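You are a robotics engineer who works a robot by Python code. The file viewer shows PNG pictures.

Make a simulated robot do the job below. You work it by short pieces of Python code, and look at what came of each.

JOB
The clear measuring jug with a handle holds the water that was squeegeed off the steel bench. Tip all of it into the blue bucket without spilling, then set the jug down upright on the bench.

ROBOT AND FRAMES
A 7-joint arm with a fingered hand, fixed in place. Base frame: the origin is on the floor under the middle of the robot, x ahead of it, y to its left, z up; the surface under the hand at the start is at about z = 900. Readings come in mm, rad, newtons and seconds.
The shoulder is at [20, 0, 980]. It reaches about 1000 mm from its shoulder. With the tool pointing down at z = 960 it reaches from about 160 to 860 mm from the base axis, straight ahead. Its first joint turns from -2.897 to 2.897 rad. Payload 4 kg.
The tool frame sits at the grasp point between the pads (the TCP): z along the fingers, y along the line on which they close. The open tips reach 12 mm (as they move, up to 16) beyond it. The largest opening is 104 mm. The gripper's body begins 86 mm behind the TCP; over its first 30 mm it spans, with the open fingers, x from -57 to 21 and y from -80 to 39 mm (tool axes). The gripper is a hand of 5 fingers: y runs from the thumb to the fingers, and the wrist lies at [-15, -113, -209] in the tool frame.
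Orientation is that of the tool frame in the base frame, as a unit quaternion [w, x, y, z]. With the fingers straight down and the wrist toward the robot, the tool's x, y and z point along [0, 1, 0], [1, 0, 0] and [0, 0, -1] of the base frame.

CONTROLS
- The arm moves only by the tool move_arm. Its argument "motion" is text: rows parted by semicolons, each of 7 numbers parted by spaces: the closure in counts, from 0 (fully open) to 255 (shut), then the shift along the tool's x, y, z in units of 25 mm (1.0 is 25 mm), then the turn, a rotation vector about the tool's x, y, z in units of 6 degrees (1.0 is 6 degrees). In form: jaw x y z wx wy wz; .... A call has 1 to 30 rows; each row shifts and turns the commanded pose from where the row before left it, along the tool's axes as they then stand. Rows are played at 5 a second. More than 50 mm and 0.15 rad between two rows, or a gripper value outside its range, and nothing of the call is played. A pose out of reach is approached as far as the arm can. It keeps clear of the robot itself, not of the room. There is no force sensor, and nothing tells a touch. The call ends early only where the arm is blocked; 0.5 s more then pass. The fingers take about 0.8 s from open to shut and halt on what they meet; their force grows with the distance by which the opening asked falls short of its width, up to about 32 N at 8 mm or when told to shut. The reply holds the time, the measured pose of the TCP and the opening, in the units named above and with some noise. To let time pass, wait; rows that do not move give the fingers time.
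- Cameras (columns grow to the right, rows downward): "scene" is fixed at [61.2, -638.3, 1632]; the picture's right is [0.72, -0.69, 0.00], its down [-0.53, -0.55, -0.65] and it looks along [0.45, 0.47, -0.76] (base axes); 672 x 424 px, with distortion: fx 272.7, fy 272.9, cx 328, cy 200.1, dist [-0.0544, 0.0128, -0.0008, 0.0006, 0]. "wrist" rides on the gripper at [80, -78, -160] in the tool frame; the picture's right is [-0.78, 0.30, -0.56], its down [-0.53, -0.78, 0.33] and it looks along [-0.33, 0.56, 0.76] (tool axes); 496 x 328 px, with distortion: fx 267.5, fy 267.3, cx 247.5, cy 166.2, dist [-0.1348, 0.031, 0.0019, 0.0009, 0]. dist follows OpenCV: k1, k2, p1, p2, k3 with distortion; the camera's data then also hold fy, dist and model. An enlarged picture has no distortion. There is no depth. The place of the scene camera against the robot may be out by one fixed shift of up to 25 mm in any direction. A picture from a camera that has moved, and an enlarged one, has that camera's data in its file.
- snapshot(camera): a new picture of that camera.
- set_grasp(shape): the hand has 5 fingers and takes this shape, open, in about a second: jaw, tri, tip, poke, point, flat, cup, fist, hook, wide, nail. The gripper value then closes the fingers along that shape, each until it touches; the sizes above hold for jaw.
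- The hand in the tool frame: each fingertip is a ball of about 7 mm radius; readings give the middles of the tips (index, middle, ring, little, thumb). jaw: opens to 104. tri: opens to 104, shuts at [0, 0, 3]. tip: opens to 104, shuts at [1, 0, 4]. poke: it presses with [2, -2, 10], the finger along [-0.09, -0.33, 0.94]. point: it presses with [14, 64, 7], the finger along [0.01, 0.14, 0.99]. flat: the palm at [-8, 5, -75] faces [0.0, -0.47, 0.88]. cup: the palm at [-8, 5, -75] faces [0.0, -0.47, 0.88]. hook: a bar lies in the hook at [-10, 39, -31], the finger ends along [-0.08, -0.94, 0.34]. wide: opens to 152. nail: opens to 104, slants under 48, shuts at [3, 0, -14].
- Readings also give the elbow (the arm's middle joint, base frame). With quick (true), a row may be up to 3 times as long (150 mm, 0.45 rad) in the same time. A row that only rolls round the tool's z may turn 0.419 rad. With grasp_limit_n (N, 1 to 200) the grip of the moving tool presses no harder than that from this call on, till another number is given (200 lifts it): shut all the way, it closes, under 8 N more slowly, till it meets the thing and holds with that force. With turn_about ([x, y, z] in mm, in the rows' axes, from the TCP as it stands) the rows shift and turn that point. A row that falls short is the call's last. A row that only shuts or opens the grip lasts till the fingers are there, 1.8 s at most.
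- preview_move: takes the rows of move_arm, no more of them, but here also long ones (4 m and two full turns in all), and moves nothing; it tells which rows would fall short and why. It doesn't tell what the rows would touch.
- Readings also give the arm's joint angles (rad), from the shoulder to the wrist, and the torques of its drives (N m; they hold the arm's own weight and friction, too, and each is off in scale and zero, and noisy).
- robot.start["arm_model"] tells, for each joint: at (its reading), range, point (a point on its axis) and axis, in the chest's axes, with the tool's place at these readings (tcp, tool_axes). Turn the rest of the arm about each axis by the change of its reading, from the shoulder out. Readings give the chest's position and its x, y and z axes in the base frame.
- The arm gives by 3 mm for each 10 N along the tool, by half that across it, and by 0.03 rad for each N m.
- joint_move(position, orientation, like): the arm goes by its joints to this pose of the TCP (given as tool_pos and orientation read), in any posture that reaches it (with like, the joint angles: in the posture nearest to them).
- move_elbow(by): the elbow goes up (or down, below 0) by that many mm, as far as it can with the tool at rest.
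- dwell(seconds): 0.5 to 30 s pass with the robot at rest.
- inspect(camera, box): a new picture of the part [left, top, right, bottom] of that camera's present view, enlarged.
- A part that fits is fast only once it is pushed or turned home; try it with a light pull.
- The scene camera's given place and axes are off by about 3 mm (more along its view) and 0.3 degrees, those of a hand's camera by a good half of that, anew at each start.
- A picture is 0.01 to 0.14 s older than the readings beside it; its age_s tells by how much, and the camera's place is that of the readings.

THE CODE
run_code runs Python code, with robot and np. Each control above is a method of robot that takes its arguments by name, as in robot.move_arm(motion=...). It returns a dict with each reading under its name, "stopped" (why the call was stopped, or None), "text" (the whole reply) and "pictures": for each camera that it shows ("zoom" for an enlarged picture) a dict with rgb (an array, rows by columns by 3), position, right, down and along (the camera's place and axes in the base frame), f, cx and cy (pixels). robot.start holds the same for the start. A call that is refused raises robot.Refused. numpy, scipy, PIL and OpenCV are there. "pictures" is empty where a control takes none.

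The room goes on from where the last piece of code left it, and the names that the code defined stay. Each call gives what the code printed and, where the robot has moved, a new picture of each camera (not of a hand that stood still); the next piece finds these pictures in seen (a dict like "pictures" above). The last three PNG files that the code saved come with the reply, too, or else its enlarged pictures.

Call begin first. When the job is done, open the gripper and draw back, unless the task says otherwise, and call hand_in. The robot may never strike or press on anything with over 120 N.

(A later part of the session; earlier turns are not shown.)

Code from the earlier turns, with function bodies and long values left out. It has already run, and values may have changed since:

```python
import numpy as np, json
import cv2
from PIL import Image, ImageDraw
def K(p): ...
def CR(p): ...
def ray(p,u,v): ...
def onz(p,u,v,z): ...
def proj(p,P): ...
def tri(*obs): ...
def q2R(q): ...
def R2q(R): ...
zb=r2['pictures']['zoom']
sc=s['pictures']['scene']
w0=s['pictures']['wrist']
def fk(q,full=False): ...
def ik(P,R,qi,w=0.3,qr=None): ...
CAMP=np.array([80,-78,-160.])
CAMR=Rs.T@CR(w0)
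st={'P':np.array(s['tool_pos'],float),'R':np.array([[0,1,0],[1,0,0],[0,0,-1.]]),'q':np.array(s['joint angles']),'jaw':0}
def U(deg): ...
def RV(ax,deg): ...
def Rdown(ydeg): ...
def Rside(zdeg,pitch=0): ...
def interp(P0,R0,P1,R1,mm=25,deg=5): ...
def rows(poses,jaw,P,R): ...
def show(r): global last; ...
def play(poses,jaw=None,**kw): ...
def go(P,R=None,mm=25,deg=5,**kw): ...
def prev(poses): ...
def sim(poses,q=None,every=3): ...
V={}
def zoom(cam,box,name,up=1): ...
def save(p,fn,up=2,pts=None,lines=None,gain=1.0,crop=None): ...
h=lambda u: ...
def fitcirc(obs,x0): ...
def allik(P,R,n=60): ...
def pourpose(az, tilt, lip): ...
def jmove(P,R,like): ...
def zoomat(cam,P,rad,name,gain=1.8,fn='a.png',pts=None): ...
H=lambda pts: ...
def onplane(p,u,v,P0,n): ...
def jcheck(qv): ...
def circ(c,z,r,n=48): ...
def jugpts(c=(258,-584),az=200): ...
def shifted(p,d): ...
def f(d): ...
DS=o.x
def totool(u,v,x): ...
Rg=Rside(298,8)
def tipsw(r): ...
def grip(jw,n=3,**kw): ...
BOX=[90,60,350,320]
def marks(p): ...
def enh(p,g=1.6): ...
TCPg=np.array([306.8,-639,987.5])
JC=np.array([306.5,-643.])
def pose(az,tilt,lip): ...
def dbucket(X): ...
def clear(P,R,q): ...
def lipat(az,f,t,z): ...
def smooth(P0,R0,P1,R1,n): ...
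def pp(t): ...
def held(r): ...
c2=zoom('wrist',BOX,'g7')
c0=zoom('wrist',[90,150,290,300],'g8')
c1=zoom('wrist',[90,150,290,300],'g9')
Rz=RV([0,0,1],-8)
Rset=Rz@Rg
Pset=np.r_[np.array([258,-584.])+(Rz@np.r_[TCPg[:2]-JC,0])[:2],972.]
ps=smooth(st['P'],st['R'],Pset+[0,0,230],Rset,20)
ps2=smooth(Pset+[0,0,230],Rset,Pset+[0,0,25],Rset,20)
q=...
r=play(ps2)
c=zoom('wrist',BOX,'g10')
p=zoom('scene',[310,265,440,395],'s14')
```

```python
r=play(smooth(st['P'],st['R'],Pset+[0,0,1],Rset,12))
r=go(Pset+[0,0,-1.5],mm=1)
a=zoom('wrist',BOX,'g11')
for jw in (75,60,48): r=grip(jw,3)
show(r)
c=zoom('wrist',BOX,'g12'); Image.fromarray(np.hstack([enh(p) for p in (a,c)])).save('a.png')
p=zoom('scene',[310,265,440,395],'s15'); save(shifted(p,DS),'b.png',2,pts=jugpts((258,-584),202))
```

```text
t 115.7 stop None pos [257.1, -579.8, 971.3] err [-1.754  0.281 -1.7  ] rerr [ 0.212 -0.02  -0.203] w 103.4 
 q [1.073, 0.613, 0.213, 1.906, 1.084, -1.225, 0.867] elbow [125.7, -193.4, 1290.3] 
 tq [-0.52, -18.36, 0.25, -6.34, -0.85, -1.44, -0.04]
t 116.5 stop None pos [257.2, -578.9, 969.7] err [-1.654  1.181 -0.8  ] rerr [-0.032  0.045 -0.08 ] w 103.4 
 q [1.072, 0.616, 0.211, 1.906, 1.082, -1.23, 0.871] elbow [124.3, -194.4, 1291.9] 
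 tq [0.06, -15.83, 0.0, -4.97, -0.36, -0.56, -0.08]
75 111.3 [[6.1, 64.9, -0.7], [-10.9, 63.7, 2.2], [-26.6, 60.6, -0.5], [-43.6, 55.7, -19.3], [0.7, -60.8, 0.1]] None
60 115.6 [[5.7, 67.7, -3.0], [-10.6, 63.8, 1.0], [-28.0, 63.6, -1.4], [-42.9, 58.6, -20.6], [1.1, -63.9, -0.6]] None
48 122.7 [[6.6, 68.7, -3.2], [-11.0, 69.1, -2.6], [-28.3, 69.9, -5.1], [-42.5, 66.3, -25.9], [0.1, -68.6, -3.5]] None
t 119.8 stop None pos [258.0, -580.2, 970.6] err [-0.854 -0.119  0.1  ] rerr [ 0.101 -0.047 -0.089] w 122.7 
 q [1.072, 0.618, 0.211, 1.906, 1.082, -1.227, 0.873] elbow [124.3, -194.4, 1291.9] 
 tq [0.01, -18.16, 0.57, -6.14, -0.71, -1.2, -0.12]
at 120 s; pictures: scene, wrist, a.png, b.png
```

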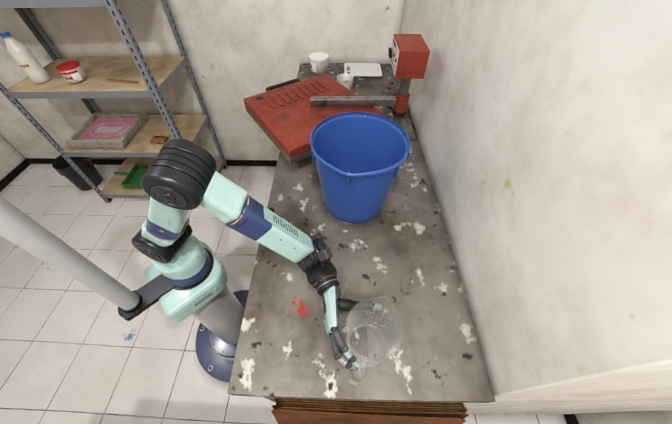

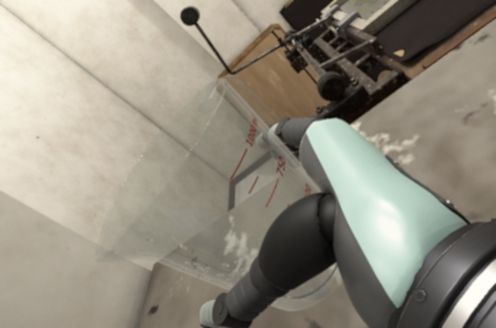

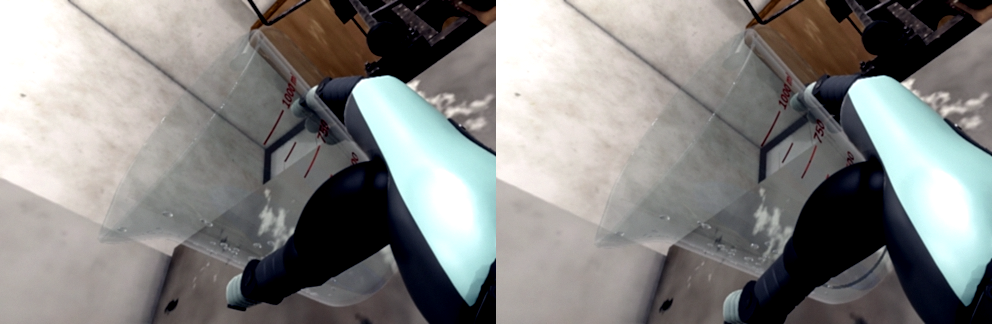

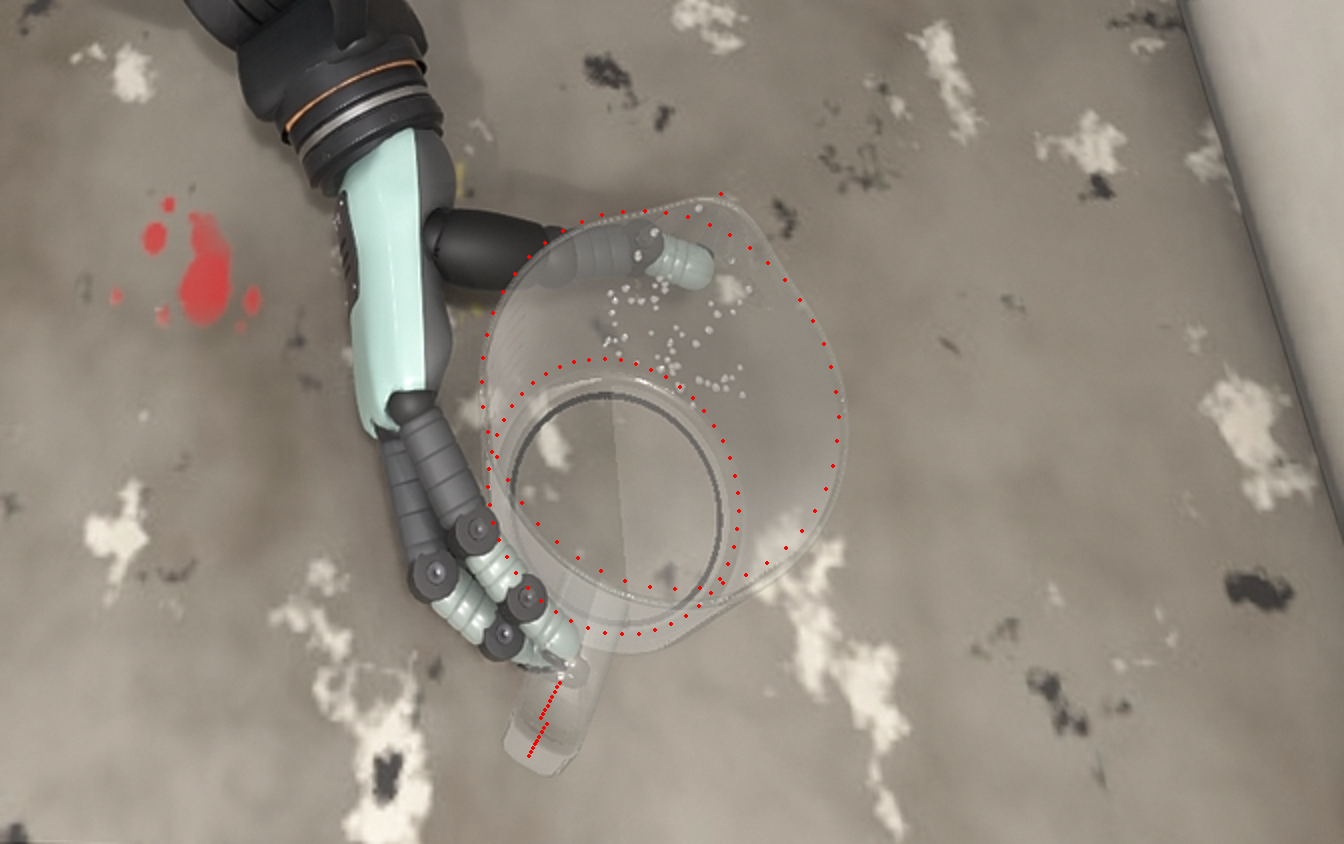

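```python
r=go(st['P']-U(290)*40+[0,0,2],mm=5)
r=go(st['P']-U(290)*80+[0,0,15],mm=10)
r=go(st['P']+[0,0,170],mm=20)
r=grip(0,3,grasp_limit_n=200)
p=zoom('scene',[310,265,440,395],'s16'); save(shifted(p,DS),'b.png',2,gain=1.3)
# plan a look into the bucket
Rv=Rdown(-20); Pv=np.array([425,-300,1330.])
ps=interp(st['P'],st['R'],np.array([260,-400,1300.]),Rside(310,45))+interp(np.array([260,-400,1300.]),Rside(310,45),Pv,Rv); q=sim(ps)
print(Pv+Rv@CAMP)
```

```text
t 122.1 stop None pos [244.3, -542.4, 972.3] err [-0.873  0.093 -0.2  ] rerr [ 0.101 -0.047 -0.089] w 122.6 
 q [1.07, 0.555, 0.239, 2.023, 1.093, -1.271, 0.916] elbow [116.9, -175.4, 1304.0] 
 tq [-0.6, -17.17, 0.88, -5.48, -0.56, -1.34, -0.1]
t 124.5 stop None pos [218.1, -467.6, 986.7] err [ 0.289 -0.282 -0.8  ] rerr [ 0.101 -0.047 -0.089] w 122.6 
 q [1.023, 0.394, 0.265, 2.244, 1.166, -1.325, 0.97] elbow [94.1, -126.0, 1331.4] 
 tq [-0.1, -13.67, 0.32, -4.76, -0.54, -1.3, -0.05]
t 126.9 stop None pos [217.1, -468.9, 1156.2] err [-0.711 -1.582 -1.3  ] rerr [ 0.212 -0.02  -0.203] w 122.6 
 q [1.025, -0.002, 0.241, 2.089, 1.428, -1.098, 0.44] elbow [20.9, 0.2, 1360.7] 
 tq [-0.01, -8.73, -0.1, -8.91, -1.04, -0.79, -0.13]
0 151.6 [[5.1, 81.9, -14.0], [-10.1, 82.6, -12.7], [-28.2, 83.1, -16.8], [-45.9, 78.3, -38.0], [0.7, -82.3, -15.8]] None
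0 [ 1.021 -0.067  0.236  2.065  1.52  -1.031  0.268] 0.0 elb [   7.   22. 1359.] wr [ 249. -224. 1201.]
3 [ 0.977 -0.187  0.19   1.921  1.88  -0.95  -0.311] 0.0 elb [ -19.   59. 1353.] wr [ 243. -209. 1290.]
6 [ 0.903 -0.208  0.127  1.704  2.213 -1.059 -0.841] 0.0 elb [ -29.   62. 1352.] wr [ 242. -204. 1379.]
9 [ 0.853 -0.188  0.088  1.533  2.392 -1.163 -1.206] 0.0 elb [ -27.   54. 1353.] wr [ 241. -202. 1438.]
12 [ 0.804 -0.213  0.04   1.542  2.471 -1.059 -1.477] 0.0 elb [ -36.   58. 1351.] wr [ 231. -197. 1442.]
15 [ 0.74  -0.218 -0.025  1.525  2.588 -0.985 -1.781] 0.0 elb [ -41.   55. 1351.] wr [ 224. -199. 1450.]
18 [ 0.665 -0.203 -0.101  1.483  2.737 -0.952 -2.11 ] 0.0 elb [ -40.   47. 1352.] wr [ 221. -206. 1461.]
21 [ 0.299 -0.183 -0.405  1.415  2.812 -0.983 -2.388] 0.0 elb [ -46.   20. 1354.] wr [ 224. -218. 1474.]
24 [-0.305 -0.195 -0.891  1.321  2.812 -1.065 -2.611] 0.0 elb [ -50.  -22. 1353.] wr [ 235. -233. 1490.]
27 [-0.819 -0.234 -1.284  1.202  2.812 -1.179 -2.827] 0.0 elb [ -40.  -64. 1350.] wr [ 253. -248. 1506.]
30 [-1.258 -0.376 -1.447  1.054  2.638 -1.358 -2.952] 0.0 elb [ -23. -133. 1333.] wr [ 279. -263. 1523.]
33 [-1.726 -0.757 -1.016  0.872  1.906 -1.781 -2.952] 0.0 elb [  60. -258. 1256.] wr [ 313. -275. 1539.]
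[ 379.066 -198.147 1490.   ]
at 128 s; pictures: scene, wrist, b.png
```

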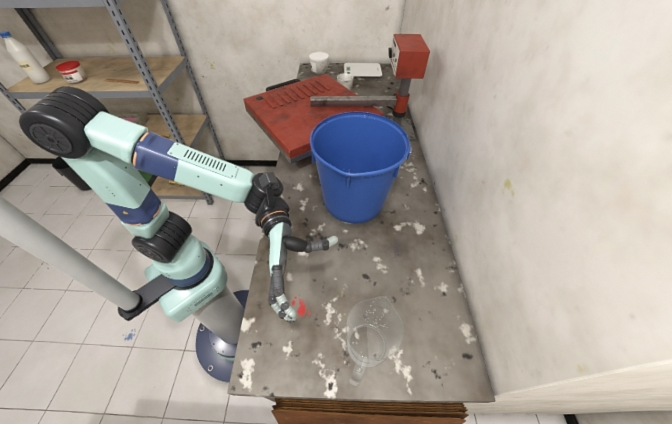

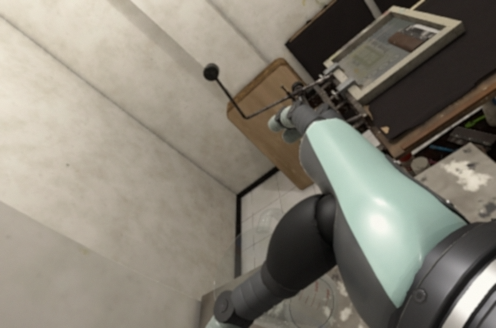

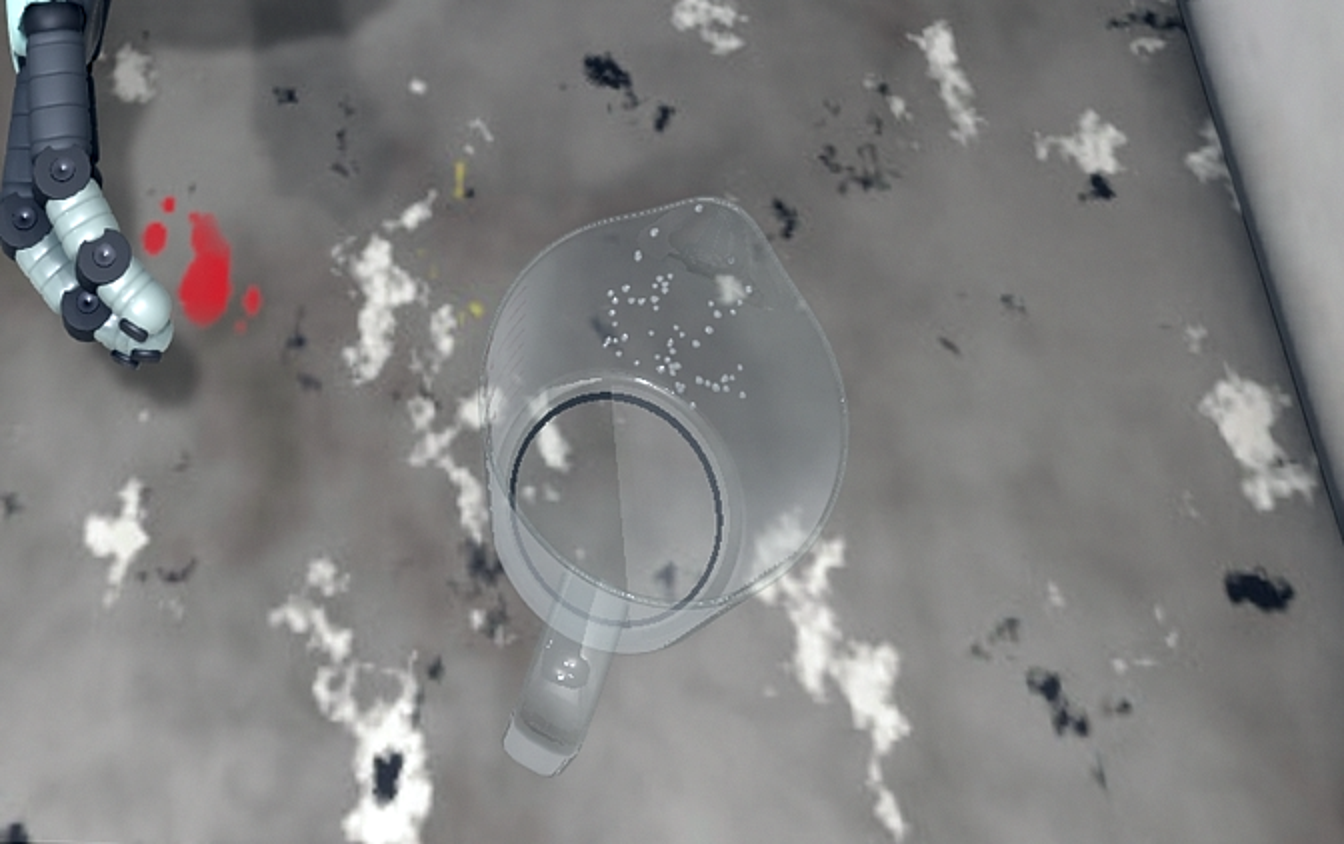

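```python
Pm1=np.array([260,-420,1320.]); Rm1=Rside(310,15)
for az,pit in ((350,45),(0,50),(350,55),(20,50)):
    Rv=Rside(az,pit); cam=np.array([470,-170,1500.]); Pv=cam-Rv@CAMP
    ps=interp(st['P'],st['R'],Pm1,Rm1,20,4)+interp(Pm1,Rm1,Pv,Rv,20,4)
    q=st['q']; mc=1e9; mq=0
    for P,R in ps:
        q1,e=ik(P,R,q); mq=max(mq,np.abs(q1-q).max()); q=q1
        mc=min(mc,clear(P,R,q)[1],clear(P,R,q)[3])
    Rc=Rv@CAMR; pc=dict(w0,position=cam,right=Rc[:,0],down=Rc[:,1],along=Rc[:,2])
    print(az,pit,Pv.round(),q.round(2),'step',round(mq,2),'clear',mc,'px',proj(pc,[575,-238,895]).round())
```

```text
350 45 [ 512. -257. 1330.] [ 0.56  0.03  0.25  1.26  2.51 -1.1  -1.37] step 0.11 clear 117 px [[248. 319.]]
0 50 [ 512. -248. 1326.] [ 0.51  0.02  0.14  1.23  2.7  -1.08 -1.65] step 0.11 clear 117 px [[231. 303.]]
350 55 [ 482. -251. 1323.] [ 0.54  0.03  0.23  1.2   2.54 -1.28 -1.51] step 0.11 clear 117 px [[199. 302.]]
20 50 [ 536. -229. 1326.] [-1.48 -0.23 -1.64  1.21  2.65 -1.03 -1.9 ] step 0.49 clear 117 px [[249. 292.]]
at 128 s; pictures: none, as the robot has not moved
```

```python
Rv=Rside(350,55); cam=np.array([400,-160,1500.]); Pv=cam-Rv@CAMP
ps=interp(st['P'],st['R'],Pm1,Rm1,20,4)+interp(Pm1,Rm1,Pv,Rv,20,4)
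q=sim(ps,every=6); r=prev(ps)
if 'every row is in reach' in r['text']:
    play(ps)
    z=zoomat('wrist',[575,-238,980],170,'bk',gain=1.5)
```

```text
0 [ 1.025 -0.055  0.237  2.08   1.455 -1.043  0.364] 0.0 elb [   9.   18. 1359.] wr [ 248. -226. 1192.]
6 [ 0.969 -0.262  0.157  1.908  1.795 -0.789 -0.22 ] 0.0 elb [ -36.   81. 1347.] wr [ 223. -196. 1317.]
12 [ 0.765 -0.319  0.079  1.748  2.199 -0.836 -0.862] 0.0 elb [ -66.   82. 1341.] wr [ 225. -156. 1394.]
18 [ 0.577 -0.255  0.078  1.552  2.478 -1.062 -1.34 ] 0.0 elb [ -60.   52. 1348.] wr [ 262. -122. 1450.]
22 [ 0.495 -0.149  0.107  1.37   2.612 -1.251 -1.578] 0.0 elb [ -30.   27. 1356.] wr [ 302. -107. 1486.]
every row is in reach
fingertips at the last pose, as now bent (base frame): [[395.0, -323.0, 1337.0], [382.0, -321.0, 1327.0], [366.0, -318.0, 1320.0], [340.0, -309.0, 1327.0], [419.0, -159.0, 1336.0]]
t 133.3 stop None pos [412.7, -241.6, 1321.6] err [ 0.403 -0.228 -1.45 ] rerr [-0.204 -0.033 -0.048] w 151.6 
 q [0.529, -0.15, 0.136, 1.375, 2.615, -1.246, -1.578] elbow [-29.5, 29.0, 1356.8] 
 tq [-0.4, -5.96, 0.07, -9.56, -0.58, 0.89, -0.14]
at 133 s; pictures: scene, wrist, a.png
```

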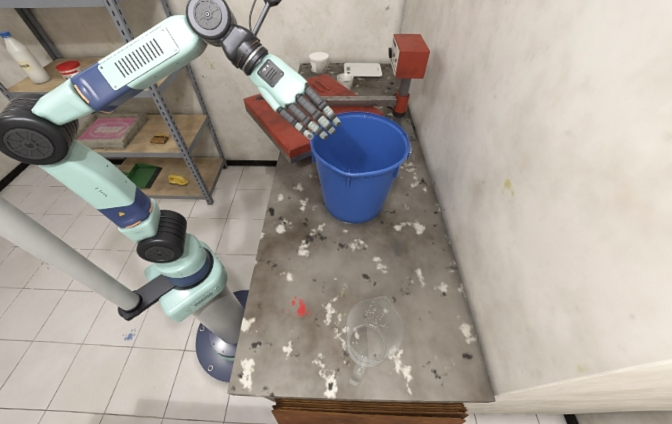

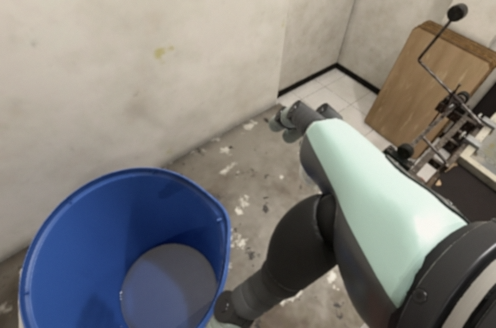

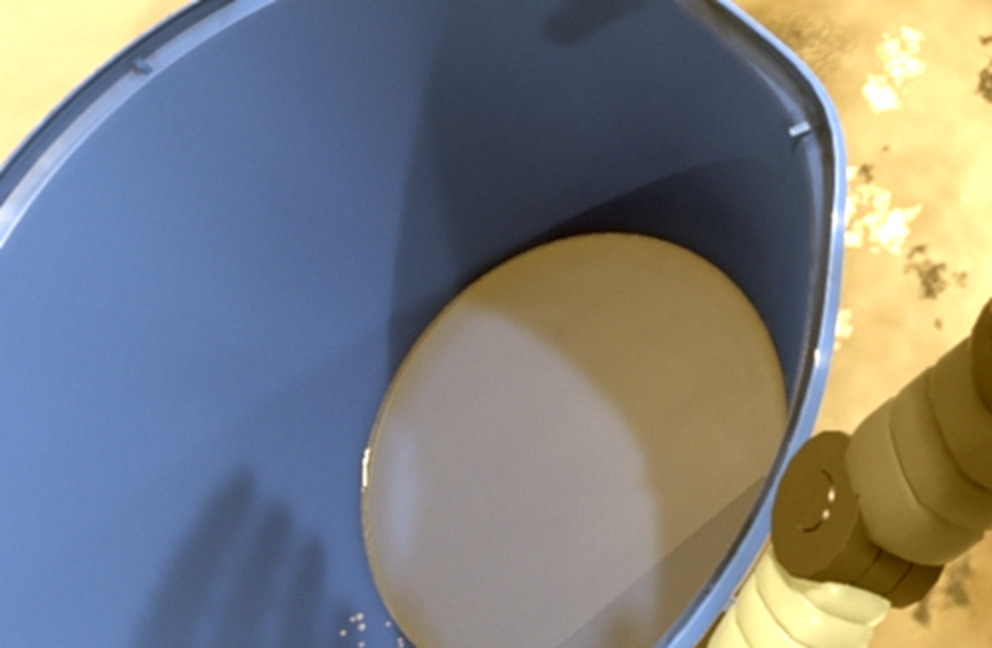

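```python
r=go([300,-230,1370.],Rside(335,40),mm=20,deg=4)
p=zoom('scene',[290,90,430,240],'bend')
Image.fromarray(np.hstack([zb['rgb'],p['rgb']])).save('a.png')
e=robot.snapshot(camera='scene')['pictures']['scene']
d=np.abs(cv2.GaussianBlur(e['rgb'].astype(np.float32),(0,0),.8)-cv2.GaussianBlur(sc['rgb'].astype(np.float32),(0,0),.8)).mean(2)
Image.fromarray(np.clip(d*6,0,255).astype(np.uint8)).resize((1344,848)).save('b.png')
```

```text
t 135.2 stop None pos [300.2, -229.7, 1368.7] err [ 0.2  0.3 -1.3] rerr [ 0.    -0.19   0.035] w 151.6 
 q [0.648, -0.443, 0.159, 1.548, 2.555, -1.223, -1.337] elbow [-109.4, 99.5, 1323.2] 
 tq [0.29, -0.35, -0.03, -8.71, -0.74, 1.06, -0.09]
at 135 s; pictures: scene, wrist, a.png, b.png
```

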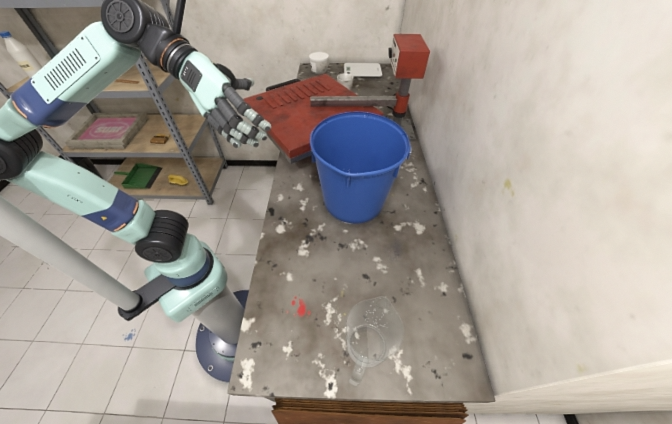

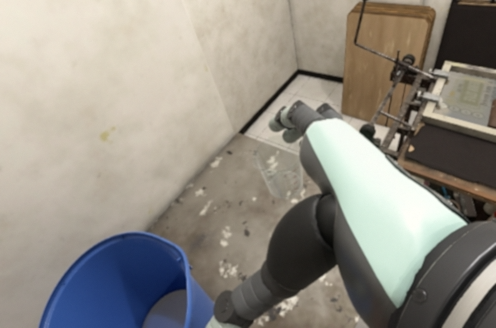

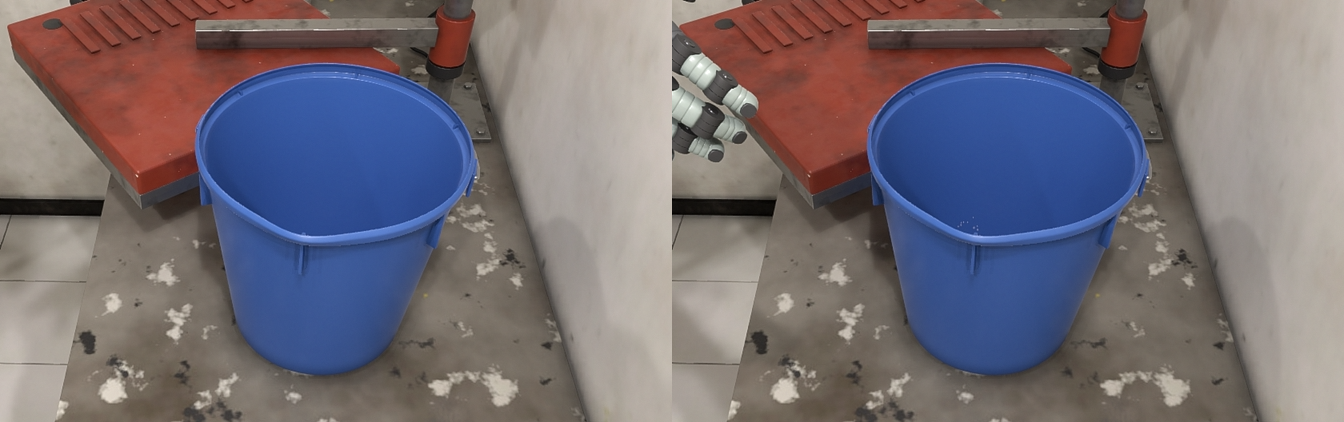

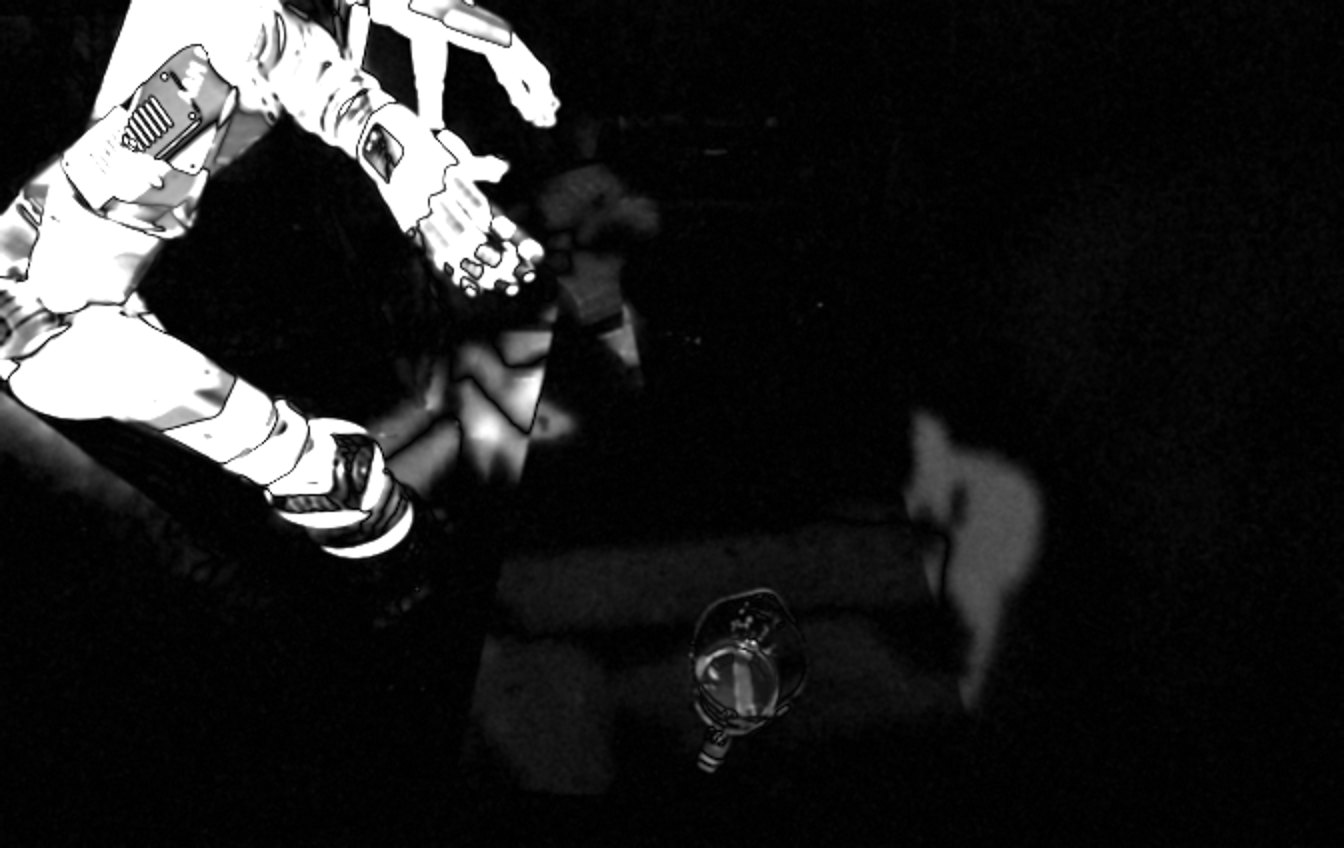

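Request:
hand_in()

```text
Handed in.
```

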